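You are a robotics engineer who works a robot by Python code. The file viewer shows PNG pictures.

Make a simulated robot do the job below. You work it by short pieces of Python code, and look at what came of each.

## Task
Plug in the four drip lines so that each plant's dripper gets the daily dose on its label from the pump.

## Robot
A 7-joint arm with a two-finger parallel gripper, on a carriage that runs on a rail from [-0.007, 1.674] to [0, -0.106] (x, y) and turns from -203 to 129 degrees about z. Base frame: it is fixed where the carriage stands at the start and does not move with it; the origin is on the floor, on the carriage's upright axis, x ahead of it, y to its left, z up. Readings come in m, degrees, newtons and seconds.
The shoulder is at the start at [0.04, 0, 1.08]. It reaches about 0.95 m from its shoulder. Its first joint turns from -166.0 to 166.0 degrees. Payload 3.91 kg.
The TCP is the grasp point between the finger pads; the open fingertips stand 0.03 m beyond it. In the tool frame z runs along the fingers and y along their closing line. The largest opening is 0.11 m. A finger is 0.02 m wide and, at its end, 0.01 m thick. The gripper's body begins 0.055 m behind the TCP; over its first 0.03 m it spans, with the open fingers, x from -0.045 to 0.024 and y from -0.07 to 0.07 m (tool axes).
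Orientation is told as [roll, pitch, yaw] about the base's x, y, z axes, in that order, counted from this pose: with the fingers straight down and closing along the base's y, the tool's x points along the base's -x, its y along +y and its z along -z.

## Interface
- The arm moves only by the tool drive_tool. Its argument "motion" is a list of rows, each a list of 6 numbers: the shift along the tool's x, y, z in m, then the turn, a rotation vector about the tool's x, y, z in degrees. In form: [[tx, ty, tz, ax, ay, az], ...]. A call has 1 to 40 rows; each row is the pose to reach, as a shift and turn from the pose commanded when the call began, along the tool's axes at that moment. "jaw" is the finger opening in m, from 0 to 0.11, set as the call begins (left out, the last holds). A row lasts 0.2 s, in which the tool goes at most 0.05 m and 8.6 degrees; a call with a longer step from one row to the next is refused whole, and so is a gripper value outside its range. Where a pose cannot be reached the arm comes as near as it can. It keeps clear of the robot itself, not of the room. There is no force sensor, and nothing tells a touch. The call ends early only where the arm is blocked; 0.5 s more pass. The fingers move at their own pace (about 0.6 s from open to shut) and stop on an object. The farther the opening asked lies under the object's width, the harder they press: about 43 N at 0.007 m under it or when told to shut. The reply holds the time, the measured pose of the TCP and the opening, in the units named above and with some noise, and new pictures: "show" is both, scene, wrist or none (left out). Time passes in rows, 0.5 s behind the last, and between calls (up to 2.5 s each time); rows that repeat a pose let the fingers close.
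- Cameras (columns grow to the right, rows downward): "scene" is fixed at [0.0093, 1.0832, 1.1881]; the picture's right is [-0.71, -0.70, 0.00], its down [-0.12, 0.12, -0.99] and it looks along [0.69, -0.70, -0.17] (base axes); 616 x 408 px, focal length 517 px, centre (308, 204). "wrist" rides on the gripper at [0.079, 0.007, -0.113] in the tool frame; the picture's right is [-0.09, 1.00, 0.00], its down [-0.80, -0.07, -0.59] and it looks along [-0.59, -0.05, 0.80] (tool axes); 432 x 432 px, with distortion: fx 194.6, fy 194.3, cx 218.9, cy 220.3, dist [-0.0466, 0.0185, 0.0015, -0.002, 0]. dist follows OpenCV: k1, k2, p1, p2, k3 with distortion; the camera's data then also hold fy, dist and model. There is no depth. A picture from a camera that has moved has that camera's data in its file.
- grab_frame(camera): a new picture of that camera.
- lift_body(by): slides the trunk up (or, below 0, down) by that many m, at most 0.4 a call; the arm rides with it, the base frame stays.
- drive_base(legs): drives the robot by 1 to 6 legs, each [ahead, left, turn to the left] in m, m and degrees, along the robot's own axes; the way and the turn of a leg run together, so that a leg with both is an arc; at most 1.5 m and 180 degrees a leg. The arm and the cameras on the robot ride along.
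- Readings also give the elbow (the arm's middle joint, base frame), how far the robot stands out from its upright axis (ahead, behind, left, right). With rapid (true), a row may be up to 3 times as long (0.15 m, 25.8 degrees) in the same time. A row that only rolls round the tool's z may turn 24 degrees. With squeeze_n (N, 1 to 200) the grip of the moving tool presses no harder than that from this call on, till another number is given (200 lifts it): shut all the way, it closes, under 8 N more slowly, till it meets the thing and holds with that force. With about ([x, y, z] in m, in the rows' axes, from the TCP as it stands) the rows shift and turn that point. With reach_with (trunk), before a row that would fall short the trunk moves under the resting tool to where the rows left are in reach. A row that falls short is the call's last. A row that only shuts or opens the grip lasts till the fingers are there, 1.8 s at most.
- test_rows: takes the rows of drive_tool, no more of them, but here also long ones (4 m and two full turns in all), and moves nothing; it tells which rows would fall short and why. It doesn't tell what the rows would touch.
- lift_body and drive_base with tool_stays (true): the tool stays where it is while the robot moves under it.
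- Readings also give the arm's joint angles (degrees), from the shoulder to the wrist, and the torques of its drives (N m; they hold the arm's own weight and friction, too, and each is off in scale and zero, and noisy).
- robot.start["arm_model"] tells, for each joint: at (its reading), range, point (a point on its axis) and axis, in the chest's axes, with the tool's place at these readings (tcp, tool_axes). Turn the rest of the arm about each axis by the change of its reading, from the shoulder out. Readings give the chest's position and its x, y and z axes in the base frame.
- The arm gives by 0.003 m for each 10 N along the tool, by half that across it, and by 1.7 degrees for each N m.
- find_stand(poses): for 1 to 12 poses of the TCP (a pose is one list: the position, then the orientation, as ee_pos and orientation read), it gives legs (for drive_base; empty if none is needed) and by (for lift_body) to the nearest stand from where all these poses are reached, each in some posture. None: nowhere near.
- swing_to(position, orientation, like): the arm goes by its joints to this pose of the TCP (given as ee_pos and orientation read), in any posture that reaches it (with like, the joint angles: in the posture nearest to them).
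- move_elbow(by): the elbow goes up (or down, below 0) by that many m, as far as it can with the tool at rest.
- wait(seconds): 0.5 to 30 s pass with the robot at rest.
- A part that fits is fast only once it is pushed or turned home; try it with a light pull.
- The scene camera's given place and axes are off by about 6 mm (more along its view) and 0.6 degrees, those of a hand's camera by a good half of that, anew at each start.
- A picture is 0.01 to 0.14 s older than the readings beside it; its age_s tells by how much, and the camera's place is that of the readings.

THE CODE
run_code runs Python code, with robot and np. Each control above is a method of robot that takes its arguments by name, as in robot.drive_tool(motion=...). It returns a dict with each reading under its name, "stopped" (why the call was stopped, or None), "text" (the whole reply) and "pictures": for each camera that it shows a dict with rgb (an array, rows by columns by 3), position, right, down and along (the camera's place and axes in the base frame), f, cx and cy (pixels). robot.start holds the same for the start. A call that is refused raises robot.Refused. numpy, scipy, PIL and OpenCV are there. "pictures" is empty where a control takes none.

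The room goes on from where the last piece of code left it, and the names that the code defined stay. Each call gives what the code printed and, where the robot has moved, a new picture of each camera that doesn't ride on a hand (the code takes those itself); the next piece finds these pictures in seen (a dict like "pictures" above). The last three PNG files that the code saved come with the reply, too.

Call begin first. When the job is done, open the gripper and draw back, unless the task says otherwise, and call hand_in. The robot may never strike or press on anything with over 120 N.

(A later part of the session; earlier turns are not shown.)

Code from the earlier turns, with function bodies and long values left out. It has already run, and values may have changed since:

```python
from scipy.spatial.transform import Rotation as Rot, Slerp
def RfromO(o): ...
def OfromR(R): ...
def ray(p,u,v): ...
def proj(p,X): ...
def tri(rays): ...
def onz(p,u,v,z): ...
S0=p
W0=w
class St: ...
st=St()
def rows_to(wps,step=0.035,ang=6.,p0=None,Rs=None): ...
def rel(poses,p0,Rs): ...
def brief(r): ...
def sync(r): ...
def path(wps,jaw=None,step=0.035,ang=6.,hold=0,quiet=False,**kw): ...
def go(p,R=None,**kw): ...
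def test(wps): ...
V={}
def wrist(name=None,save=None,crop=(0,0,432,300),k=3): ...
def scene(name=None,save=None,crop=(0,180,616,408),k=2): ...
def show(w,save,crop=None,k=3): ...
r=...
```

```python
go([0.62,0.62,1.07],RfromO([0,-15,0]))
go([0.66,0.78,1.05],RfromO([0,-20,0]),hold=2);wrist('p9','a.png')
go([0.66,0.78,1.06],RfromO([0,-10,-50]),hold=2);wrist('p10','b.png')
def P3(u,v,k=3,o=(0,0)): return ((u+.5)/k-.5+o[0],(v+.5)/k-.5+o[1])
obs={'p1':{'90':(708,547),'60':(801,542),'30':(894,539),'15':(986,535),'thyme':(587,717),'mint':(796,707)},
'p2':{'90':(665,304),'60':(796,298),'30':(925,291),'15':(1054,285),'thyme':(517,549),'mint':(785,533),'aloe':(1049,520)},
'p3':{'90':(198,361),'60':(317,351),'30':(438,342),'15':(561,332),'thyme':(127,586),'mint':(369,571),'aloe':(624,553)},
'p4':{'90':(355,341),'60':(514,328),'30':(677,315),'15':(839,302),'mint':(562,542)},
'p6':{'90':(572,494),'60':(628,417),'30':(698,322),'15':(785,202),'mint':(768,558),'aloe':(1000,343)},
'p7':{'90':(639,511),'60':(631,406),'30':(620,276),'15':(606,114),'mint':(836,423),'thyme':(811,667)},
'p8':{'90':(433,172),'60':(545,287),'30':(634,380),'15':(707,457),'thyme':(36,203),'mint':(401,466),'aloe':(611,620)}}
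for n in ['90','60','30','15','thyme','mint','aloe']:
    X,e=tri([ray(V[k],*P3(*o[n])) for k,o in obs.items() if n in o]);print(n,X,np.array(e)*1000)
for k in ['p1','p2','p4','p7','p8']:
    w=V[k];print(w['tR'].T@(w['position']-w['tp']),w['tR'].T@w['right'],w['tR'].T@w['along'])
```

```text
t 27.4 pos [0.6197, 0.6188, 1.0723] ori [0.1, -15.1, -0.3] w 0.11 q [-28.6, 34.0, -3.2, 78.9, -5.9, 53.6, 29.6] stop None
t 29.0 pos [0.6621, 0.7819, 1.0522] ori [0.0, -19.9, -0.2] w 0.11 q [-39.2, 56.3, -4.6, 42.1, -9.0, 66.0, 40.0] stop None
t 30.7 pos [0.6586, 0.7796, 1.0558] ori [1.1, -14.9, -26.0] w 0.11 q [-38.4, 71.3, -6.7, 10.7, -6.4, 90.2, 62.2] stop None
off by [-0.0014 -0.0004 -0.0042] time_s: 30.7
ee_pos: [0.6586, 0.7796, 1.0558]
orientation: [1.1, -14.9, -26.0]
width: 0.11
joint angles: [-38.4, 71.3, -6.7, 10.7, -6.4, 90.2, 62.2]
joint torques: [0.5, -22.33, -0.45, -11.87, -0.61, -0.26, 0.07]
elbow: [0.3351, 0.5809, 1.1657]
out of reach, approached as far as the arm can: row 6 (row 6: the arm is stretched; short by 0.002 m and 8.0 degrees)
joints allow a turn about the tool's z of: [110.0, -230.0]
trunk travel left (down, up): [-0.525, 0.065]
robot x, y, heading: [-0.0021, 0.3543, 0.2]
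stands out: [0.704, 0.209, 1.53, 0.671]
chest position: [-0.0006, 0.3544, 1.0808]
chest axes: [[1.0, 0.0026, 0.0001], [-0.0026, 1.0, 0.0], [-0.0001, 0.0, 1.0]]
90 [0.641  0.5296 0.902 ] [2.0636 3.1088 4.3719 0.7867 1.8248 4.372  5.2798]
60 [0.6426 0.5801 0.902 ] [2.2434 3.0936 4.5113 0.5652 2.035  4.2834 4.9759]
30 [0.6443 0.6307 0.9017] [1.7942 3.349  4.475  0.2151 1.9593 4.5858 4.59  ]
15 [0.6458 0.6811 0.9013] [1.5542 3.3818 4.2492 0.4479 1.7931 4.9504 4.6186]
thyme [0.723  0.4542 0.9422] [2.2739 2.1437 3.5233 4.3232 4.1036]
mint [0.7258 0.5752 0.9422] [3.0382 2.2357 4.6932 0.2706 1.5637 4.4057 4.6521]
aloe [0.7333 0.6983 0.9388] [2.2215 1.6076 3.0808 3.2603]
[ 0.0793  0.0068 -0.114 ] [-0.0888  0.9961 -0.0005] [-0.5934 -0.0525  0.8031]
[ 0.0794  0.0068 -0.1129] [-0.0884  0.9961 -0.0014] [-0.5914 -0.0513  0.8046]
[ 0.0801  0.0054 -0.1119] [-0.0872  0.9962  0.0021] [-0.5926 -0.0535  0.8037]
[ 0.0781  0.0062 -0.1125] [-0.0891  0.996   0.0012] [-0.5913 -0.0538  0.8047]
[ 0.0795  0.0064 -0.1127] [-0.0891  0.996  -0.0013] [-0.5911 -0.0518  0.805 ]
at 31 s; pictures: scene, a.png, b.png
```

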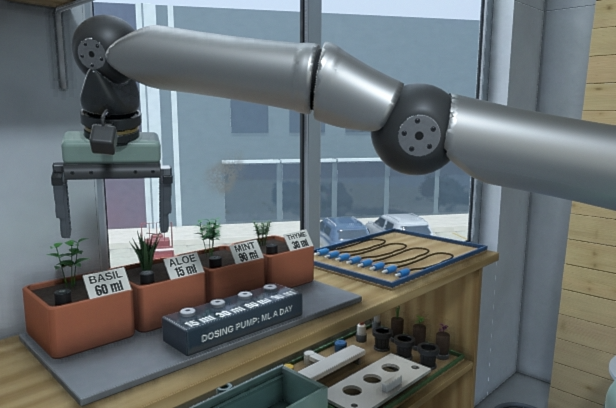

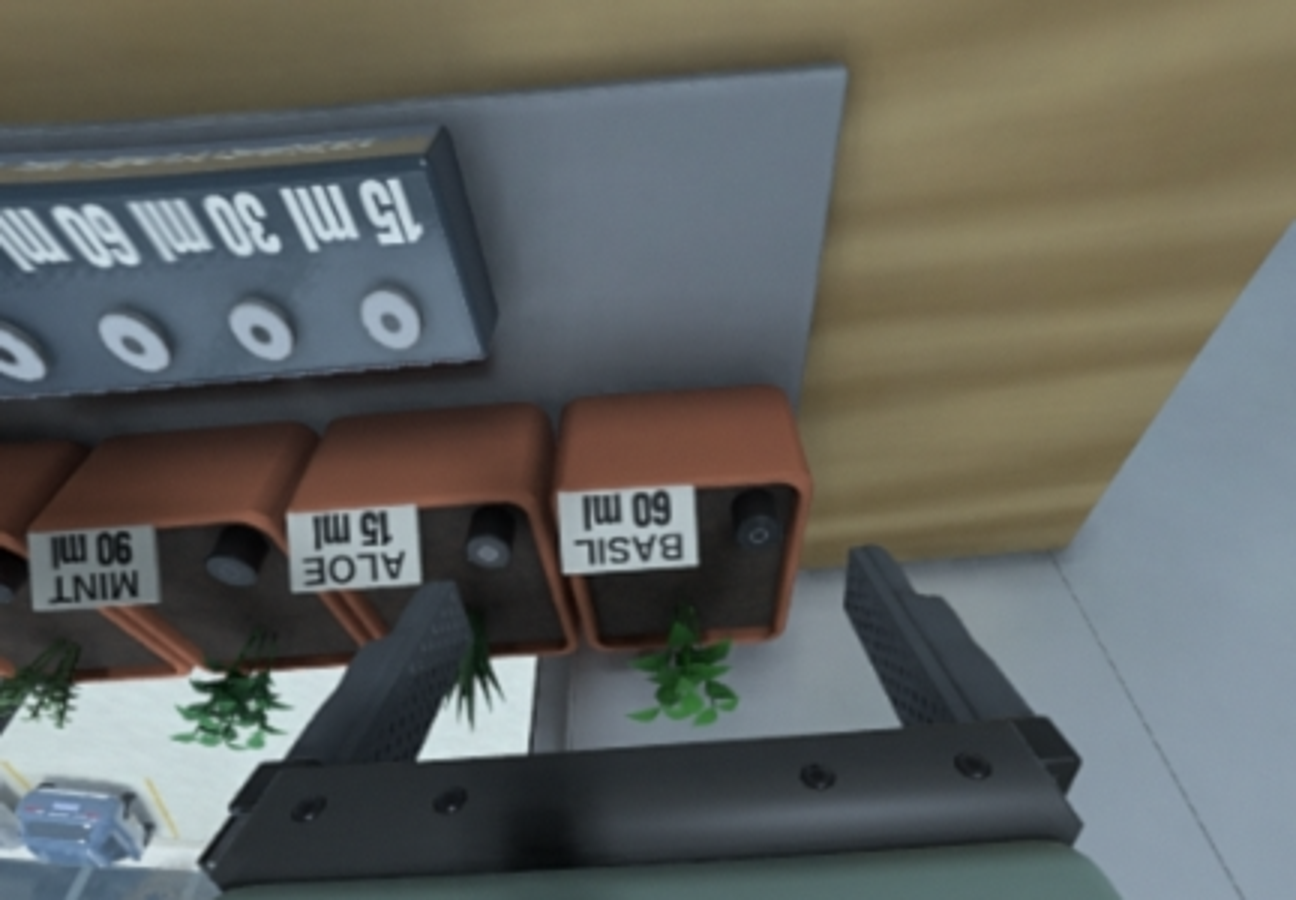

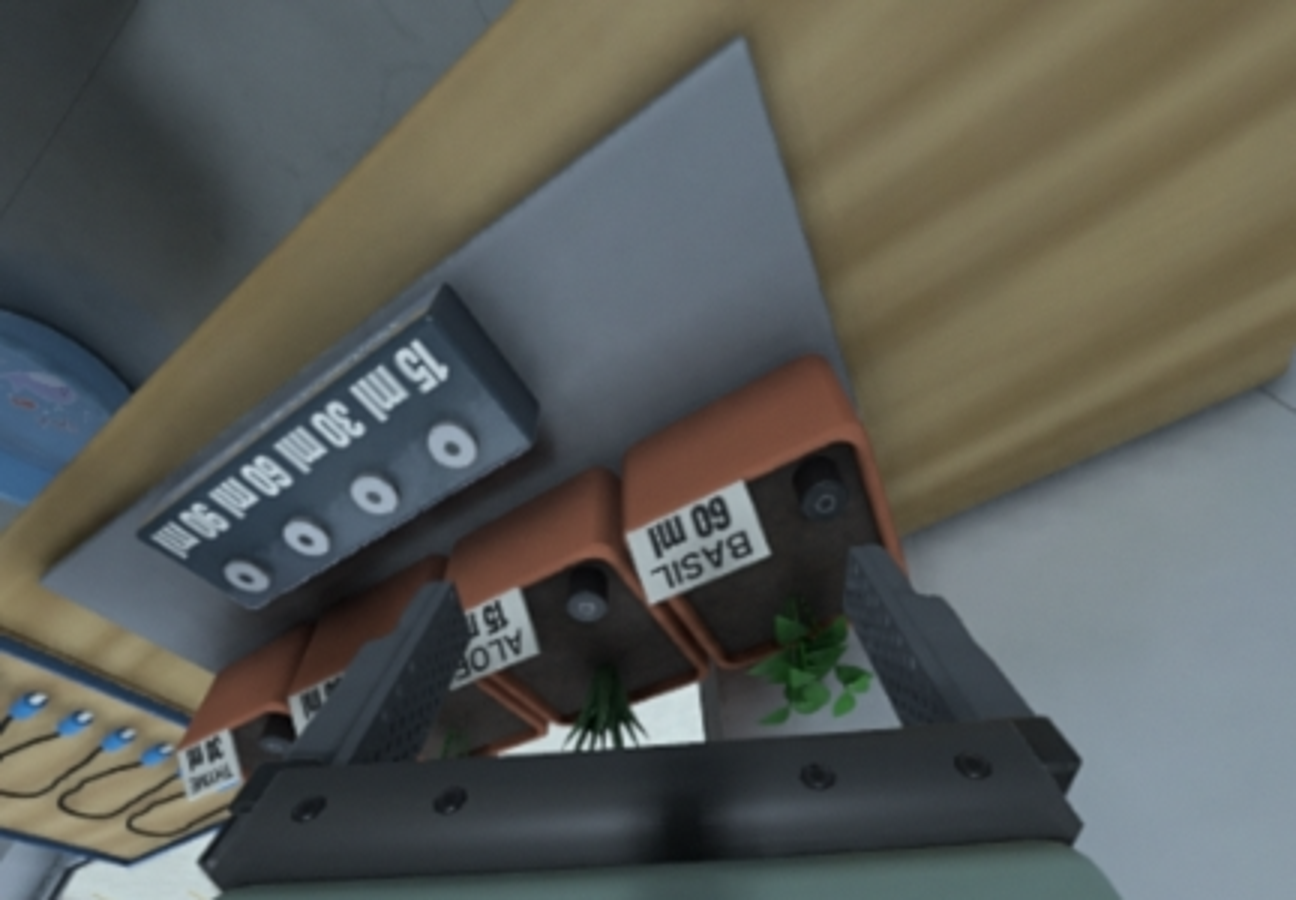

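```python
sync(st.last)
obs['p9']={'60':(135,342),'30':(260,331),'15':(390,319),'aloe':(488,553),'basil':(759,535)}
obs['p10']={'90':(245,577),'60':(305,538),'30':(373,496),'15':(451,446),'aloe':(586,606),'basil':(825,503)}
from scipy.optimize import least_squares
names=['90','60','30','15','thyme','mint','aloe','basil']
def camRt(w): return np.stack([w['right'],w['down'],w['along']],1),np.array(w['position'])
def withpose(w,Rc,t):
    q=dict(w);q['right'],q['down'],q['along']=Rc.T;q['position']=t;return q
Rm=np.mean([V[k]['tR'].T@camRt(V[k])[0] for k in obs],0);Rm=Rot.from_matrix(Rm).as_matrix()
tm=np.mean([V[k]['tR'].T@(V[k]['position']-V[k]['tp']) for k in obs],0);print(Rm,tm)
def corr(w,c,mode=0):
    if mode==0: Rc,t=camRt(w)
    else: Rc,t=w['tR']@Rm,w['tp']+w['tR']@tm
    return withpose(w,Rc@Rot.from_rotvec(c[3:6]).as_matrix(),t+Rc@c[:3])
X0=np.array([tri([ray(V[k],*P3(*o[n])) for k,o in obs.items() if n in o])[0] for n in names])
for mode in (0,1):
    def res(x):
        X=x[6:].reshape(-1,3);out=[]
        for k,o in obs.items():
            w=corr(V[k],x[:6],mode)
            for n,uv in o.items(): out+=list(proj(w,X[names.index(n)])[0]-P3(*uv))
        return np.r_[out,x[:3]/0.004*0.3,x[3:6]/0.007*0.3]
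    s=least_squares(res,np.r_[np.zeros(6),X0.ravel()],x_scale=0.001)
    print(mode,'rms',np.sqrt(np.mean(s.fun[:-6]**2)),s.x[:3]*1000,np.degrees(s.x[3:6]));print(s.x[6:].reshape(-1,3))
    i=0
    for k,o in obs.items():
        print(k,np.round(s.fun[i:i+2*len(o)],1));i+=2*len(o)
    if mode==0: s0=s
    else: s1=s
```

```text
[[-0.0882 -0.8008 -0.5924]
 [ 0.9961 -0.071  -0.0523]
 [-0.0002 -0.5947  0.804 ]] [ 0.0791  0.0062 -0.1128]
0 rms 0.4511853315183978 [ 3.4584 -2.7519 -6.1586] [-0.0639 -0.3414  0.344 ]
[[0.6387 0.5303 0.8964]
 [0.6412 0.5823 0.896 ]
 [0.6431 0.6343 0.8963]
 [0.645  0.6862 0.8956]
 [0.7222 0.4514 0.9381]
 [0.7268 0.5766 0.9378]
 [0.732  0.7017 0.9374]
 [0.7356 0.8266 0.9391]]
p1 [-0.2 -0.2 -0.2  0.2 -0.2 -0.1 -0.3 -0.2 -0.6  0.1  0.4  0.2]
p2 [ 0.2  0.  -0.  -0.1  0.4  0.1  0.4 -0.2 -0.7  0.2 -0.5  0.3  0.3  0.5]
p3 [-0.6 -0.2 -0.3  0.2 -0.4 -0.1 -0.2 -0.1 -0.1 -0.1  0.  -0.6  0.2  0.3]
p4 [ 0.7 -0.2  0.7 -0.5 -0.2 -0.1 -0.5  0.   0.3 -0.1]
p6 [-0.4  0.3 -0.   0.  -0.3  0.  -0.6  0.3 -0.4  0.4 -0.7  0.6]
p7 [-0.1 -0.3  0.  -0.5  0.  -0.2  0.1 -0.8  0.1 -0.  -0.5  0. ]
p8 [-0.2 -0.4 -0.3  0.2 -0.   0.1  0.1 -0.2  0.2  0.5  0.2  0.2  0.6  0.1]
p9 [-1.  -0.6 -0.  -0.5  0.2 -0.6  0.2 -1.3  0.3 -0.8]
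p10 [ 0.8  0.5  1.1  1.   0.9  0.9  0.8  1.2  0.5  0.7 -0.   0.8]
1 rms 0.46780735601231177 [ 1.0081 -2.4461 -8.0657] [-0.2306  0.2478  0.3907]
[[0.6397 0.5302 0.8967]
 [0.6416 0.5825 0.8966]
 [0.6431 0.6347 0.8972]
 [0.6447 0.6868 0.8968]
 [0.7244 0.4513 0.9377]
 [0.7276 0.5771 0.9389]
 [0.7318 0.7023 0.939 ]
 [0.7334 0.8272 0.9417]]
p1 [-0.5  0.5 -0.5  0.6 -0.5  0.2 -0.6  0.  -0.7  0.7  0.3  0.8]
p2 [ 0.9  0.5  0.6  0.1  0.9  0.2  0.8 -0.1  0.2  0.2  0.   0.4  0.2  0.5]
p3 [-0.6 -0.3 -0.2 -0.1 -0.1 -0.3  0.2 -0.2 -0.1 -0.1  0.1 -0.4  0.3  0.3]
p4 [ 0.8 -0.4  0.4 -0.8 -0.7 -0.2 -1.4  0.1 -0.1 -0.5]
p6 [-0.2  0.3 -0.1 -0.1 -0.5 -0.2 -0.8 -0.1 -0.2  0.2 -1.   0.4]
p7 [-0.1 -0.4 -0.2 -0.4 -0.3 -0.  -0.4 -0.7 -0.1  0.2 -0.5 -0.8]
p8 [-0.2 -0.9 -0.1 -0.4  0.2 -0.4  0.3 -0.7 -0.1  0.   0.3 -0.   0.8 -0.3]
p9 [-0.7  0.6  0.4  0.7  0.6  0.5  0.4 -0.4  0.1 -0.3]
p10 [ 0.4  0.3  0.6  0.6  0.6  0.4  0.7  0.6  0.6  0.5 -0.   0.3]
at 31 s; pictures: none, as the robot has not moved
```

```python
SOCK=dict(zip(names,s0.x[6:].reshape(-1,3)));CAL=s0.x[:6]
_path=path
def path(wps,jaw=None,step=0.035,ang=6.,hold=0,quiet=False,**kw):
    poses=rows_to(wps,step,ang); poses+= [poses[-1]]*hold
    while poses:
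        ch,poses=poses[:40],poses[40:]
        a=dict(motion=rel(ch,st.p,st.R),**kw)
        if jaw is not None: a['jaw']=jaw
        r=robot.drive_tool(**a); st.last=r
        if r['stopped'] or 'out of reach' in r['text'] or 'short' in r['text']:
            print('STOPPED',r['text']); sync(r); raise RuntimeError('stopped')
        st.p,st.R=ch[-1]
    e=np.linalg.norm(np.array(r['ee_pos'])-st.p)
    if not quiet: brief(r)
    if e>0.005: print('off by',np.array(r['ee_pos'])-st.p)
    return r
go([0.55,0.72,1.10],RfromO([0,0,0]))
go([0.33,0.80,1.14],RfromO([0,0,45]),hold=2,jaw=0.03)
w=scene('f1');print(proj(w,st.p));u,v=proj(w,st.p)[0].astype(int);show(w,'a.png',(u-120,v-190,u+150,v+60),4)
wrist('f1w','c.png')
go([0.33,0.80,1.14],RfromO([0,0,-45]),hold=2)
w=scene('f2');show(w,'b.png',(u-120,v-190,u+150,v+60),4)
```

```text
t 32.3 pos [0.5503, 0.7203, 1.0998] ori [0.3, -0.2, -0.2] w 0.11 q [-34.3, 39.0, 2.0, 64.4, -1.1, 76.4, 36.4] stop None
t 34.6 pos [0.3286, 0.8018, 1.14] ori [-0.1, -0.1, 45.0] w 0.0301 q [-45.8, 22.6, 15.0, 85.5, -6.1, 72.6, 16.7] stop None
[[271.8304 173.7712]]
t 38.2 pos [0.3302, 0.7978, 1.1408] ori [-0.1, -0.1, -45.0] w 0.0301 q [-56.7, 22.0, -0.1, 85.4, 0.0, 72.6, 101.8] stop None
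at 38 s; pictures: scene, a.png, c.png, b.png
```

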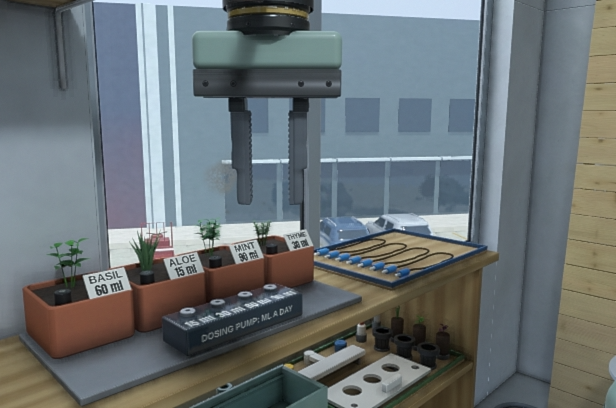

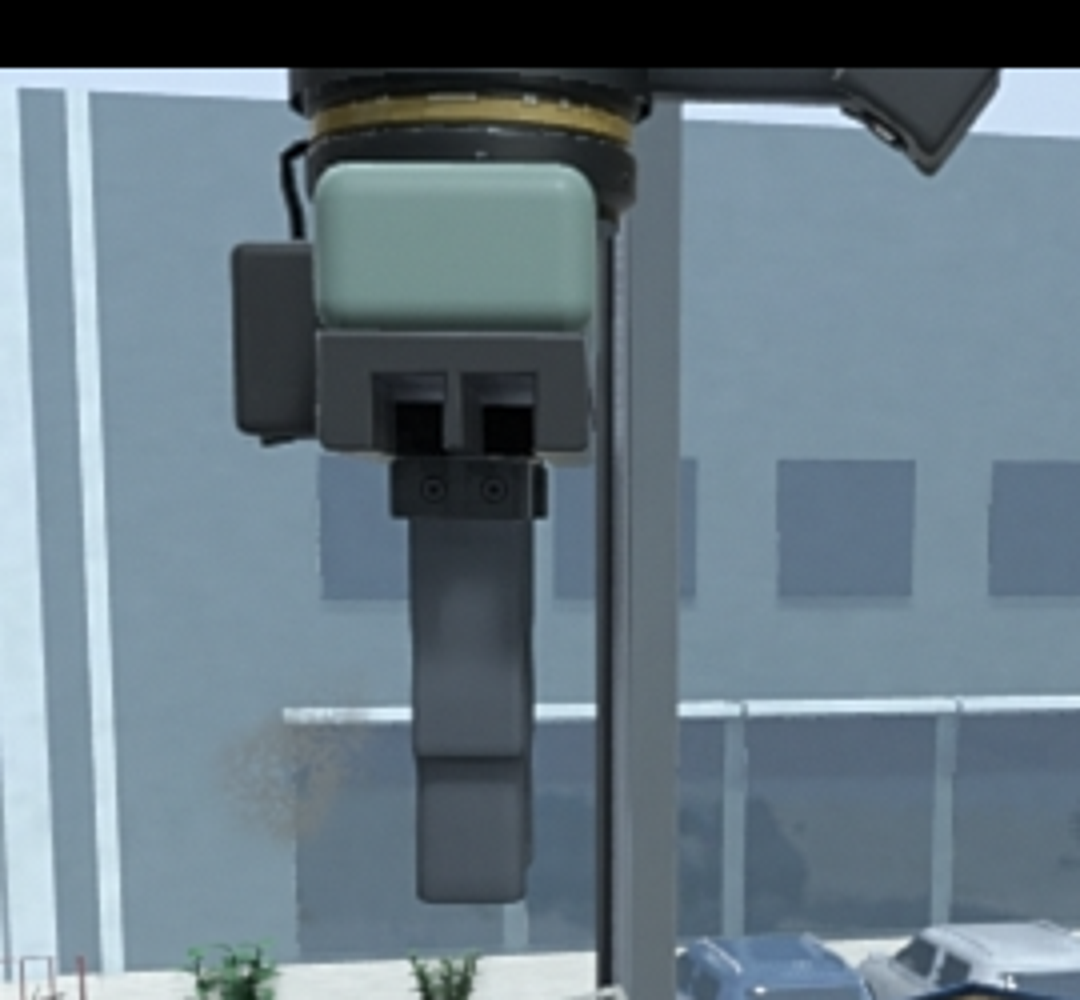

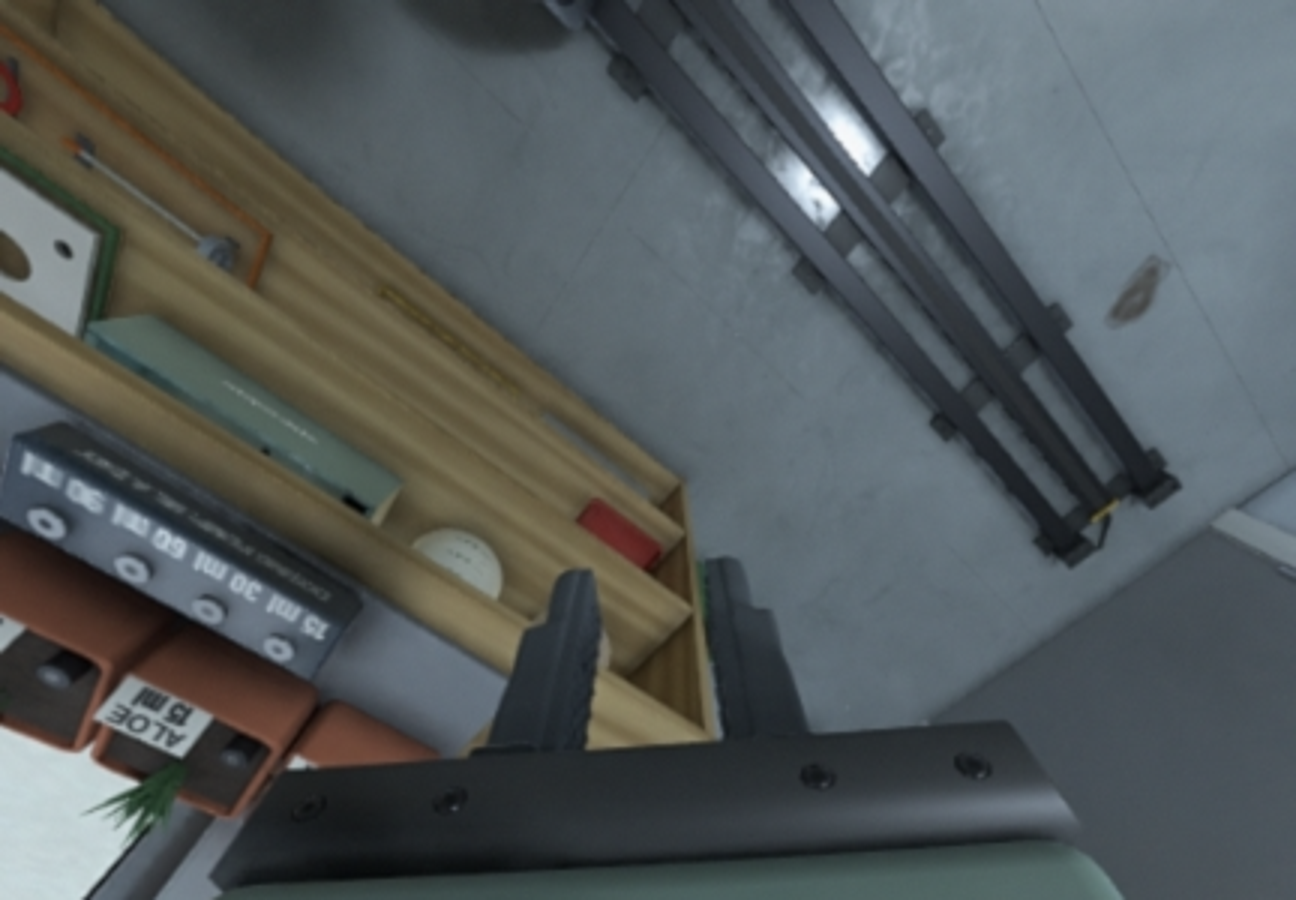

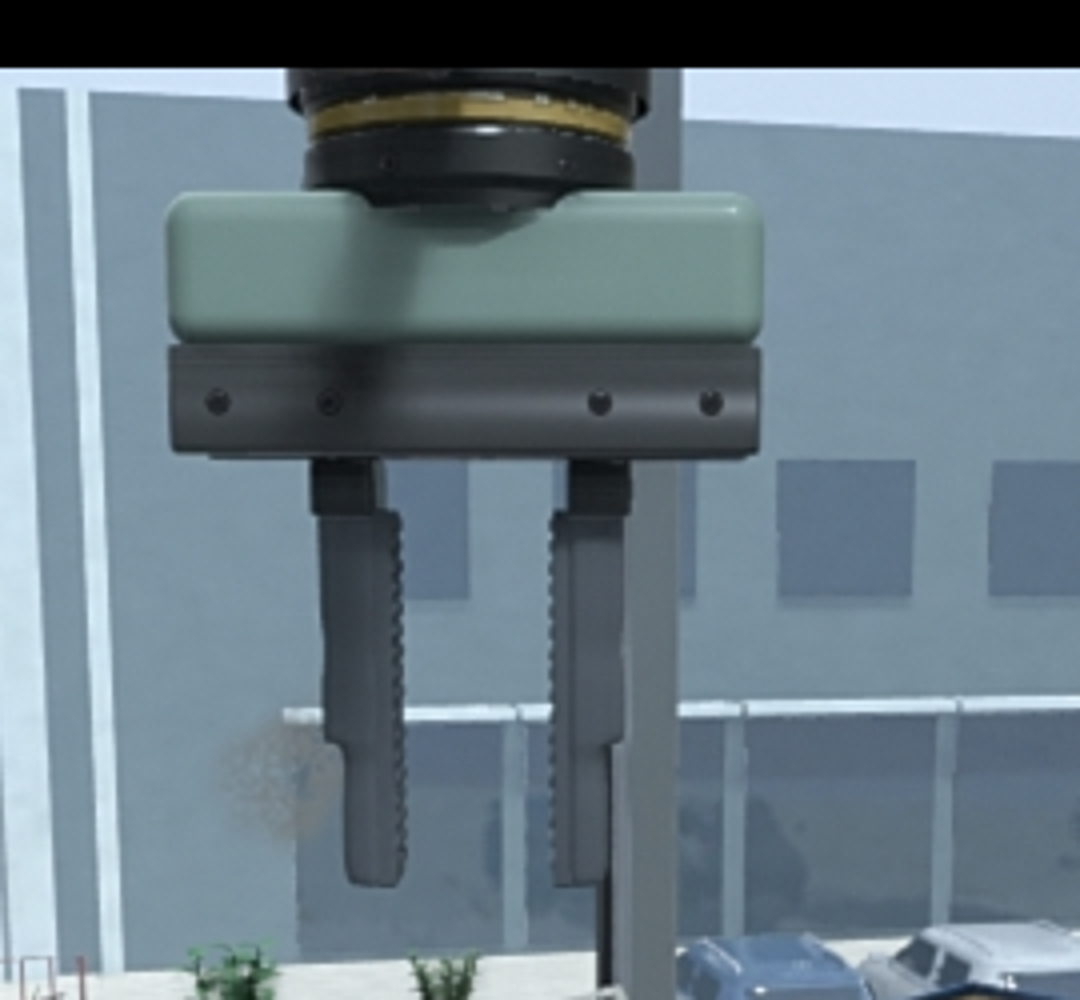

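```python
Rn=Rm; tn=np.array([0.079,0.0065,-0.113])
def toolcam(c=None):
    c=CAL if c is None else c
    return withpose(W0,Rn@Rot.from_rotvec(c[3:6]).as_matrix(),tn+Rn@c[:3])
for c in (np.zeros(6),s0.x[:6],s1.x[:6]):
    print(toolcam(c)['position'],((proj(toolcam(c),[[.01,-.015,.03],[.01,.015,.03],[.01,-.055,.03],[.01,.055,.03],[-.01,-.055,.03],[-.01,.055,.03]])+.5)*3-.5).round().tolist())
show(V['p3'],'a.png',(120,165,330,245),6)
show(S0,'b.png',(40,235,300,330),6)
print((proj(S0,np.array([SOCK[n] for n in names]))-[40,235]+.5)*6)
```

```text
[ 0.079   0.0065 -0.113 ] [[601.0, 557.0], [712.0, 548.0], [456.0, 569.0], [863.0, 537.0], [476.0, 630.0], [855.0, 602.0]]
[ 0.0845  0.0105 -0.1163] [[593.0, 571.0], [700.0, 562.0], [455.0, 583.0], [846.0, 550.0], [474.0, 641.0], [839.0, 611.0]]
[ 0.0856  0.0081 -0.118 ] [[597.0, 569.0], [703.0, 560.0], [459.0, 581.0], [846.0, 548.0], [478.0, 638.0], [839.0, 609.0]]
[[1394.628   333.8599]
 [1244.1331  378.9629]
 [1082.1085  425.8648]
 [ 905.3442  480.7883]
 [1404.7337   86.0931]
 [1069.5929  163.0495]
 [ 663.3459  256.1606]
 [ 165.5367  363.9015]]
at 38 s; pictures: a.png, b.png
```

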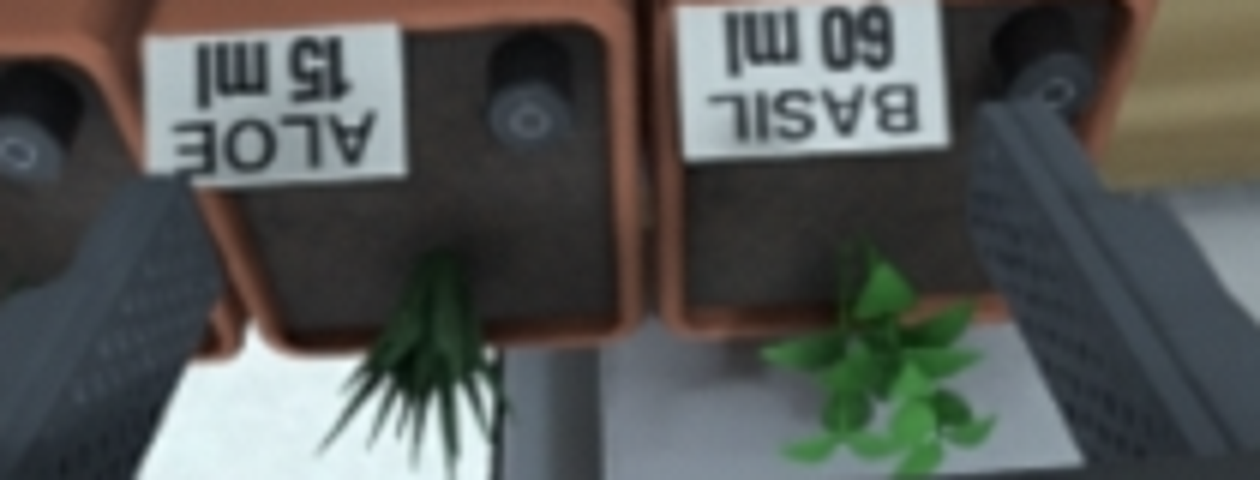

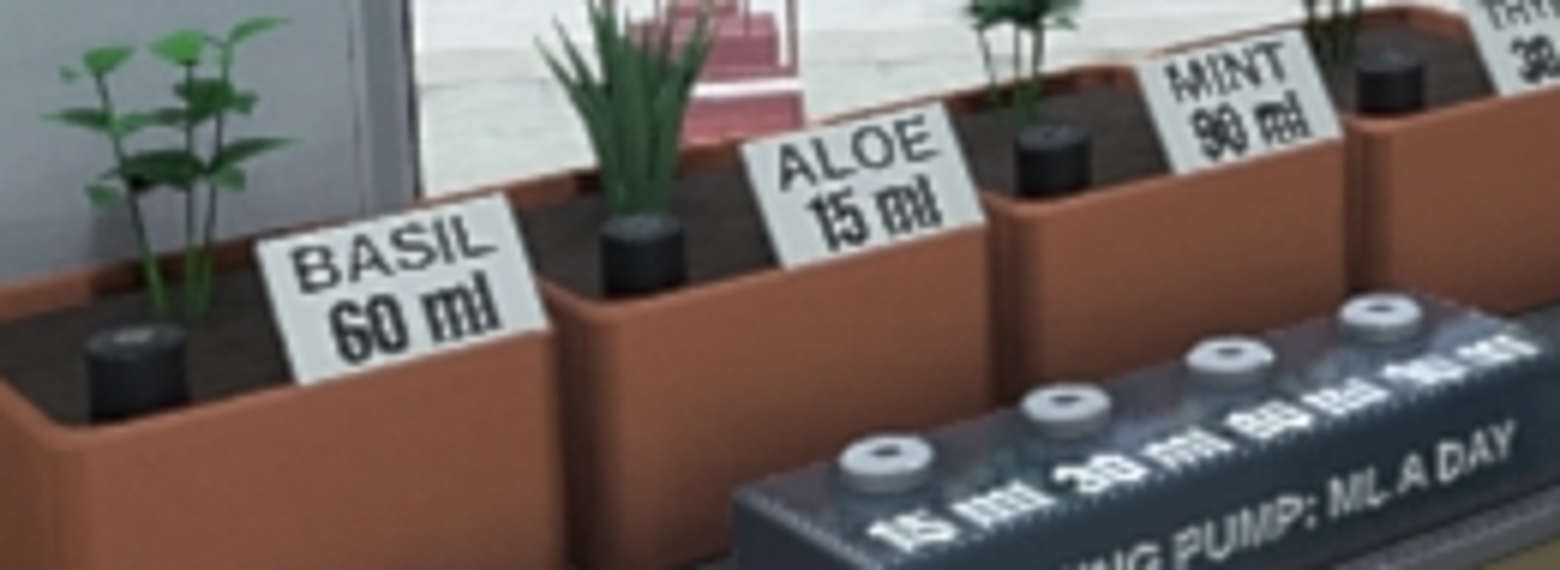

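```python
sobs=dict(zip(names,[(1381,310),(1231,354),(1066,401),(886,454),(1390,62),(1053,137),(642,227),(136,337)]))
fobs=[([.01,-.015,.03],(595,570)),([.01,.015,.03],(706,560)),([.01,-.055,.03],(456,583)),([.01,.055,.03],(848,548))]
keys=list(obs)
def res(x):
    c=x[:6];cs=x[6:12];X=x[12:36].reshape(-1,3);D=x[36:].reshape(-1,6);out=[]
    for k,d in zip(keys,D):
        w=corr(corr(V[k],c),d)
        for n,uv in obs[k].items(): out+=list((proj(w,X[names.index(n)])[0]-P3(*uv))/0.25)
        out+=list(d[:3]/0.0006)+list(d[3:]/0.001)
    for Xf,uv in fobs: out+=list((proj(toolcam(c),Xf)[0]-P3(*uv))/0.4)
    w=corr(S0,cs)
    for n,uv in sobs.items(): out+=list((proj(w,X[names.index(n)])[0]-P3(*uv,6,(40,235)))/0.3)
    return np.r_[out,c[:3]/0.004,c[3:]/0.007,cs[:3]/0.007,cs[3:]/0.01]
s=least_squares(res,np.r_[s0.x[:6],np.zeros(6),s0.x[6:],np.zeros(6*len(keys))],x_scale=0.001)
CAL=s.x[:6];CS=s.x[6:12];SOCK=dict(zip(names,s.x[12:36].reshape(-1,3)))
print(np.sqrt(np.mean(s.fun**2)),CAL,CS,toolcam()['position']);print(SOCK)
SC=corr(S0,CS)
def C(w): return corr(w,CAL) if 'dist' in w else SC
# label corners (mint): top edge near dripper
for nm,pts in dict(mint_top_py={'p2':(724,563),'p3':(303,598),'p7':(843,503),'p8':(323,438)},mint_top_my={'p2':(592,569),'p3':(181,606),'p7':(825,626),'p8':(146,315)},mint_bot_py={'p2':(721,484),'p3':(300,525),'p7':(779,485),'p8':(371,370)},
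   mint_stem={'p2':(705,612),'p7':(940,517),'p8':(280,490)},
   board_a={'p1':(406,447),'p2':(217,149)},board_b={'p1':(1276,402),'p3':(989,117),'p9':(847,67)},pump_a={'p2':(600,356),'p7':(680,555),'p8':(335,143)}).items():
    X,e=tri([ray(C(V[k]),*P3(*uv)) for k,uv in pts.items()]);print(nm,X,np.array(e)*1000)
for (u,v),(us,vs) in zip([(723,305),(723,380),(724,443),(727,501),(728,553),(729,600),(730,642),(731,680)],[(627,375),(545,354),(473,335),(404,317),(335,299),(270,283),(205,266),(143,250)]):
    print(tri([ray(C(V['t1']),*P3(u,v)),ray(SC,*P3(us,vs,6,(300,210)))]))
```

```text
0.7588728981130788 [ 0.0022 -0.0018 -0.0053  0.0041 -0.0031  0.0072] [-0.0013  0.0042  0.0091 -0.0048  0.0046 -0.0029] [ 0.0833  0.0091 -0.1162]
{'90': array([0.6388, 0.5303, 0.8958]), '60': array([0.6409, 0.5823, 0.8957]), '30': array([0.6427, 0.6342, 0.8962]), '15': array([0.6446, 0.6861, 0.8957]), 'thyme': array([0.7224, 0.4516, 0.9373]), 'mint': array([0.7266, 0.5765, 0.9371]), 'aloe': array([0.7316, 0.7013, 0.9373]), 'basil': array([0.7365, 0.8261, 0.9379])}
mint_top_py [0.7276 0.5476 0.9521] [0.772  0.2206 0.1252 0.8913]
mint_top_my [0.7239 0.4881 0.9538] [0.1639 0.381  0.1745 0.3552]
mint_bot_py [0.7055 0.5482 0.9249] [0.4009 0.4202 0.3367 0.4884]
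mint_stem [0.7701 0.5389 0.9443] [1.8874 4.7448 4.5146]
board_a [0.5817 0.3566 0.8428] [0.4998 0.4998]
board_b [0.5997 0.8634 0.8475] [0.6278 0.3877 0.8186]
pump_a [0.658  0.5002 0.8906] [0.4282 0.3641 0.2495]
(array([0.6023, 0.188 , 0.8523]), [0.001556962266038947, 0.0015569622660391894])
(array([0.6368, 0.1872, 0.8522]), [0.0007856080673730034, 0.0007856080673728021])
(array([0.669 , 0.1867, 0.8523]), [0.0006466509834085928, 0.0006466509834084004])
(array([0.7013, 0.187 , 0.8527]), [0.0012700858402340382, 0.00127008584023414])
(array([0.7343, 0.1867, 0.8528]), [0.0010785941830882629, 0.0010785941830881805])
(array([0.7672, 0.1863, 0.8526]), [0.0013136261819220985, 0.0013136261819220861])
(array([0.8002, 0.1864, 0.8527]), [0.0008709059435239795, 0.0008709059435240741])
(array([0.8331, 0.1865, 0.8528]), [0.0005695169231023653, 0.0005695169231021495])
at 38 s; pictures: none, as the robot has not moved
```

```python
ez=np.array([0,0,1.])
def Rpick(phi,a=45):
    d=np.array([np.cos(np.radians(phi)),np.sin(np.radians(phi)),0]);a=np.radians(a)
    z=np.sin(a)*d-np.cos(a)*ez;x=np.cos(a)*d+np.sin(a)*ez
    return np.stack([x,np.cross(z,x),z],1)
CORN=np.array([-0.01,0,0.03])
def base_to(y,tool_stays=False):
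    cur=st.last['robot x, y, heading'];r=robot.drive_base(legs=[[0,float(y-cur[1]),0]],**({'tool_stays':True} if tool_stays else {}));sync(r);brief(r);print(r['robot x, y, heading'],r['chest position'])
    if r['stopped']: print(r['text'])
    return r
go([0.55,0.45,1.12],RfromO([0,0,-45]))
base_to(0.1)
go([0.62,0.19,1.02],RfromO([0,0,-90]))
R=Rpick(90);go(np.array([0.637,0.185,0.92])-R@CORN,R,hold=2,jaw=0.05)
w=wrist('t2','a.png');print(st.last['text'])
```

```text
t 41.2 pos [0.5516, 0.4502, 1.1188] ori [-0.1, 0.0, -44.8] w 0.0301 q [-19.7, 21.6, -12.3, 90.2, 4.8, 68.8, 51.6] stop None
t 43.2 pos [0.5526, 0.1999, 1.1185] ori [0.0, -0.1, -44.8] w 0.0301 q [-19.8, 21.5, -12.3, 90.3, 4.7, 68.7, 51.7] stop None
[-0.0018, 0.107, 0.1] [-0.0002, 0.1047, 1.08]
t 45.3 pos [0.62, 0.1905, 1.0202] ori [-0.1, -0.1, -90.1] w 0.0301 q [-21.4, 37.3, -19.9, 82.9, 13.3, 62.3, 89.3] stop None
t 48.1 pos [0.6365, 0.1709, 0.948] ori [0.0, 45.1, -90.1] w 0.0502 q [8.9, 48.2, 2.1, 83.6, 48.7, 65.6, 54.6] stop None
time_s: 48.1
ee_pos: [0.6365, 0.1709, 0.948]
orientation: [0.0, 45.1, -90.1]
width: 0.0502
joint angles: [8.9, 48.2, 2.1, 83.6, 48.7, 65.6, 54.6]
joint torques: [0.79, -18.49, 0.93, -10.1, 0.7, 0.64, 0.15]
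elbow: [0.346, 0.0572, 1.3039]
joints allow a turn about the tool's z of: [120.0, -290.0]
trunk travel left (down, up): [-0.525, 0.065]
robot x, y, heading: [0.0028, 0.103, 0.2]
stands out: [0.693, 0.209, 1.78, 0.42]
chest position: [0.001, 0.1044, 1.0799]
chest axes: [[1.0, 0.0026, 0.0], [-0.0026, 1.0, -0.0001], [0.0, 0.0001, 1.0]]
at 48 s; pictures: scene, a.png
```

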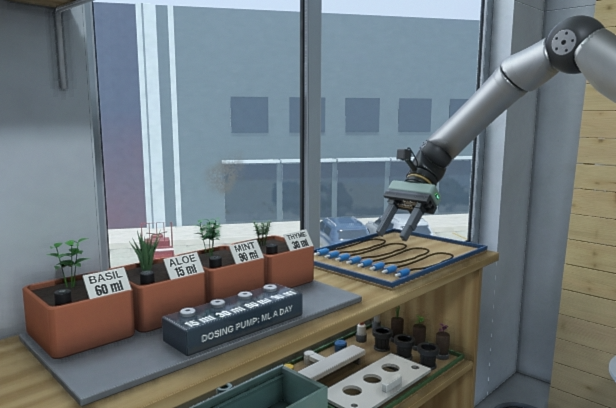

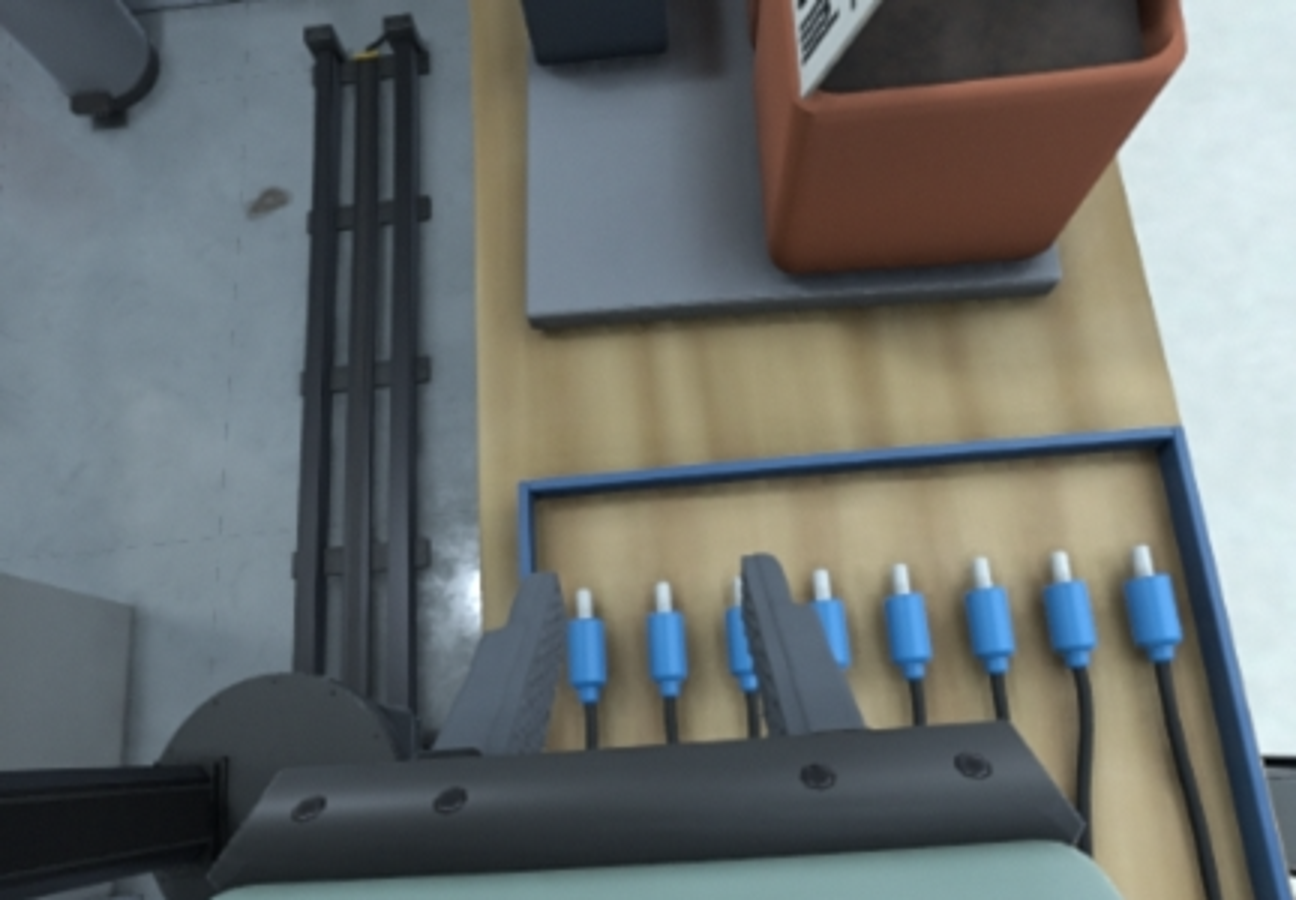

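```python
go(np.array([0.637,0.125,0.88])-R@CORN,R,hold=2);w=wrist('t3');show(w,'a.png',(140,40,420,220),5)
go(np.array([0.637,0.184,0.875])-R@CORN,R,hold=2,jaw=0.05);w=wrist('t4');show(w,'b.png',(160,100,432,280),5)
```

```text
t 49.1 pos [0.6343, 0.1112, 0.9085] ori [0.0, 45.1, -90.1] w 0.0502 q [13.8, 53.3, 1.0, 81.1, 47.5, 67.4, 49.3] stop None
t 50.2 pos [0.6362, 0.169, 0.9036] ori [0.0, 45.1, -90.1] w 0.0502 q [9.6, 52.6, 2.8, 83.4, 49.4, 62.7, 51.4] stop None
at 50 s; pictures: scene, a.png, b.png
```

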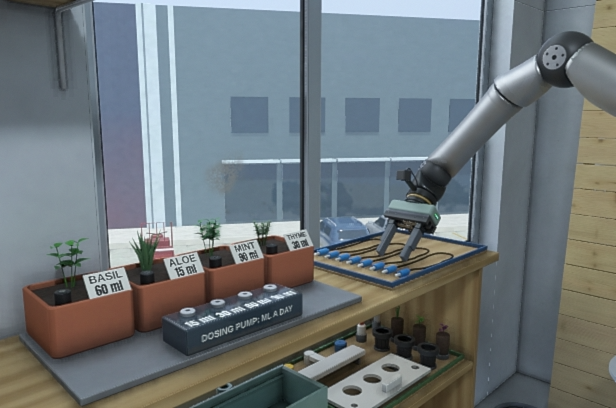

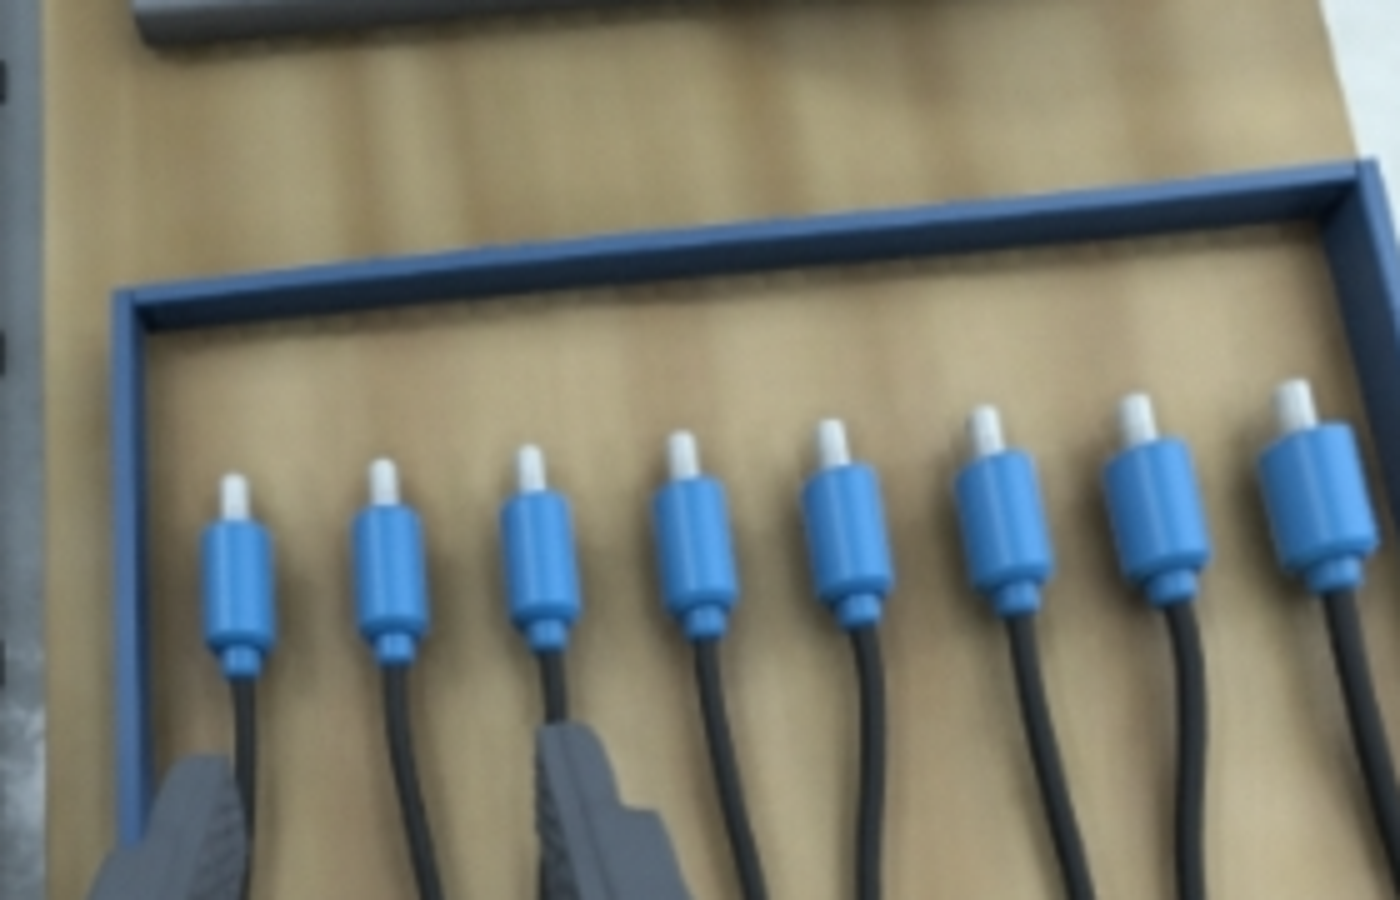

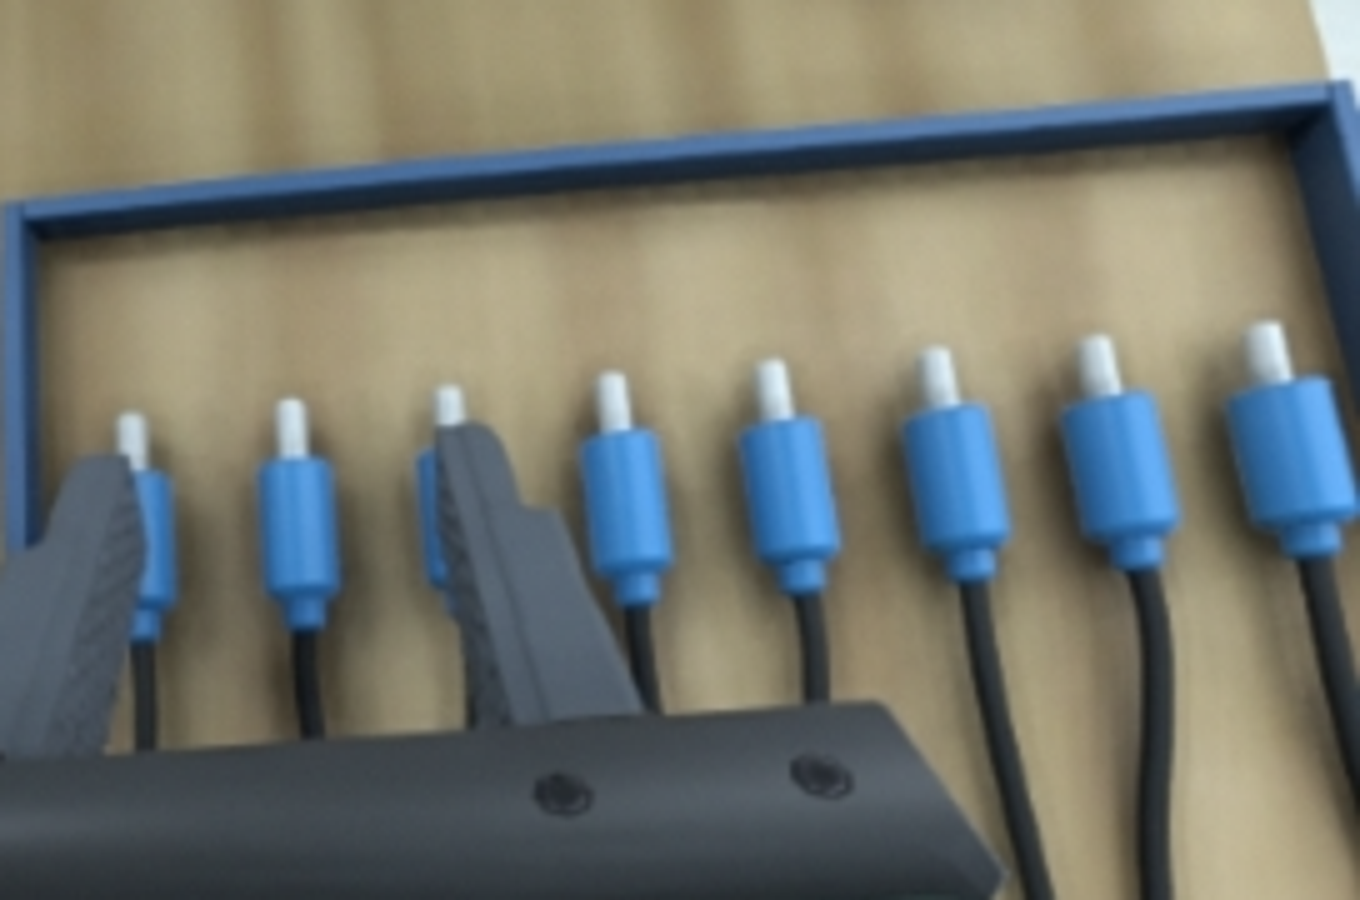

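```python
def T(lst):
    X,e=tri([ray(C(V[k]),*uv) for k,uv in lst]);return X,np.round(np.array(e)*1000,1)
A=lambda u,v:P3(u,v,5,(140,40));B=lambda u,v:P3(u,v,5,(160,100))
print('tip2',T([('t1',P3(780,375)),('t2',P3(662,583)),('t3',A(383,462)),('t4',B(290,400))]))
print('rear2',T([('t1',P3(687,383)),('t2',P3(670,694)),('t3',A(396,657)),('t4',B(307,625))]))
print('tip5',T([('t1',P3(776,551)),('t2',P3(901,565)),('t3',A(831,422)),('t4',B(771,362))]))
print('rear5',T([('t1',P3(696,555)),('t2',P3(916,677)),('t3',A(862,620)),('t4',B(805,588))]))
print('tip8',T([('t1',P3(773,679)),('t2',P3(1141,547)),('t3',A(1291,382)),('t4',B(1262,324))]))
print('floor',T([('t2',P3(537,500)),('t3',A(148,332)),('t4',B(41,241))]))
print('floor',T([('t2',P3(1157,450)),('t3',A(1322,218)),('t4',B(1288,135))]))
print('rimtop',T([('t1',P3(893,224)),('t2',P3(519,483)),('t3',A(113,291)),('t4',B(6,204))]))
print('rimtop',T([('t1',P3(841,701)),('t2',P3(1183,426)),('t3',A(1378,157)),('t4',B(1351,80))]))
w=C(V['t4'])
for u,v in [(290,400),(292,459),(260,520),(337,520),(301,585),(307,625),(275,430),(306,430),(293,680),(320,680)]: print(onz(w,*B(u,v),0.85))
```

```text
tip2 (array([0.6367, 0.2173, 0.8545]), array([1. , 1.8, 0.8, 0.5]))
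rear2 (array([0.6366, 0.1705, 0.8555]), array([1.5, 2.1, 0.6, 0.9]))
tip5 (array([0.7346, 0.2168, 0.8547]), array([1.4, 1.7, 0.8, 0.3]))
rear5 (array([0.7329, 0.1697, 0.8568]), array([2. , 2.3, 0.7, 0.3]))
tip8 (array([0.8336, 0.2172, 0.8534]), array([1.6, 1.7, 0.4, 0.4]))
floor (array([0.5813, 0.2666, 0.842 ]), array([0.4, 0.8, 1. ]))
floor (array([0.8573, 0.2639, 0.8436]), array([1.4, 0.4, 1.1]))
rimtop (array([0.578 , 0.2667, 0.8569]), array([1.1, 1.7, 1.2, 1.3]))
rimtop (array([0.8572, 0.2658, 0.8573]), array([0.9, 2.1, 0.7, 0.6]))
[0.637  0.2188 0.85  ]
[0.6365 0.2059 0.85  ]
[0.6291 0.1935 0.85  ]
[0.6448 0.1922 0.85  ]
[0.6365 0.1793 0.85  ]
[0.6372 0.1711 0.85  ]
[0.6334 0.2125 0.85  ]
[0.6399 0.2119 0.85  ]
[0.6336 0.1602 0.85  ]
[0.639  0.1598 0.85  ]
at 50 s; pictures: none, as the robot has not moved
```

```python
def corner(r=None):
    r=st.last if r is None else r
    return np.array(r['ee_pos'])+RfromO(r['orientation'])@CORN
def inf(r=None):
    r=st.last if r is None else r
    print('corner',corner(r),'dev mm',np.round((np.array(r['ee_pos'])-st.p)*1000,1),'ori',r['orientation'],'w',r['width'],'tau',r['joint torques'])
go(np.array([0.637,0.1885,0.866])-R@CORN,R,hold=3,jaw=0.023);inf()
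w=wrist('t5');show(w,'a.png',(160,140,280,260),7)
```

```text
t 51.0 pos [0.6357, 0.174, 0.8942] ori [0.0, 45.1, -90.1] w 0.0229 q [9.4, 53.4, 3.1, 83.5, 49.8, 61.8, 50.8] stop None
corner [0.6357 0.1882 0.8659] dev mm [-1.3 -0.4 -0.1] ori [0.0, 45.1, -90.1] w 0.0229 tau [0.83, -19.18, 1.18, -9.47, 0.62, 0.71, 0.1]
at 51 s; pictures: scene, a.png
```

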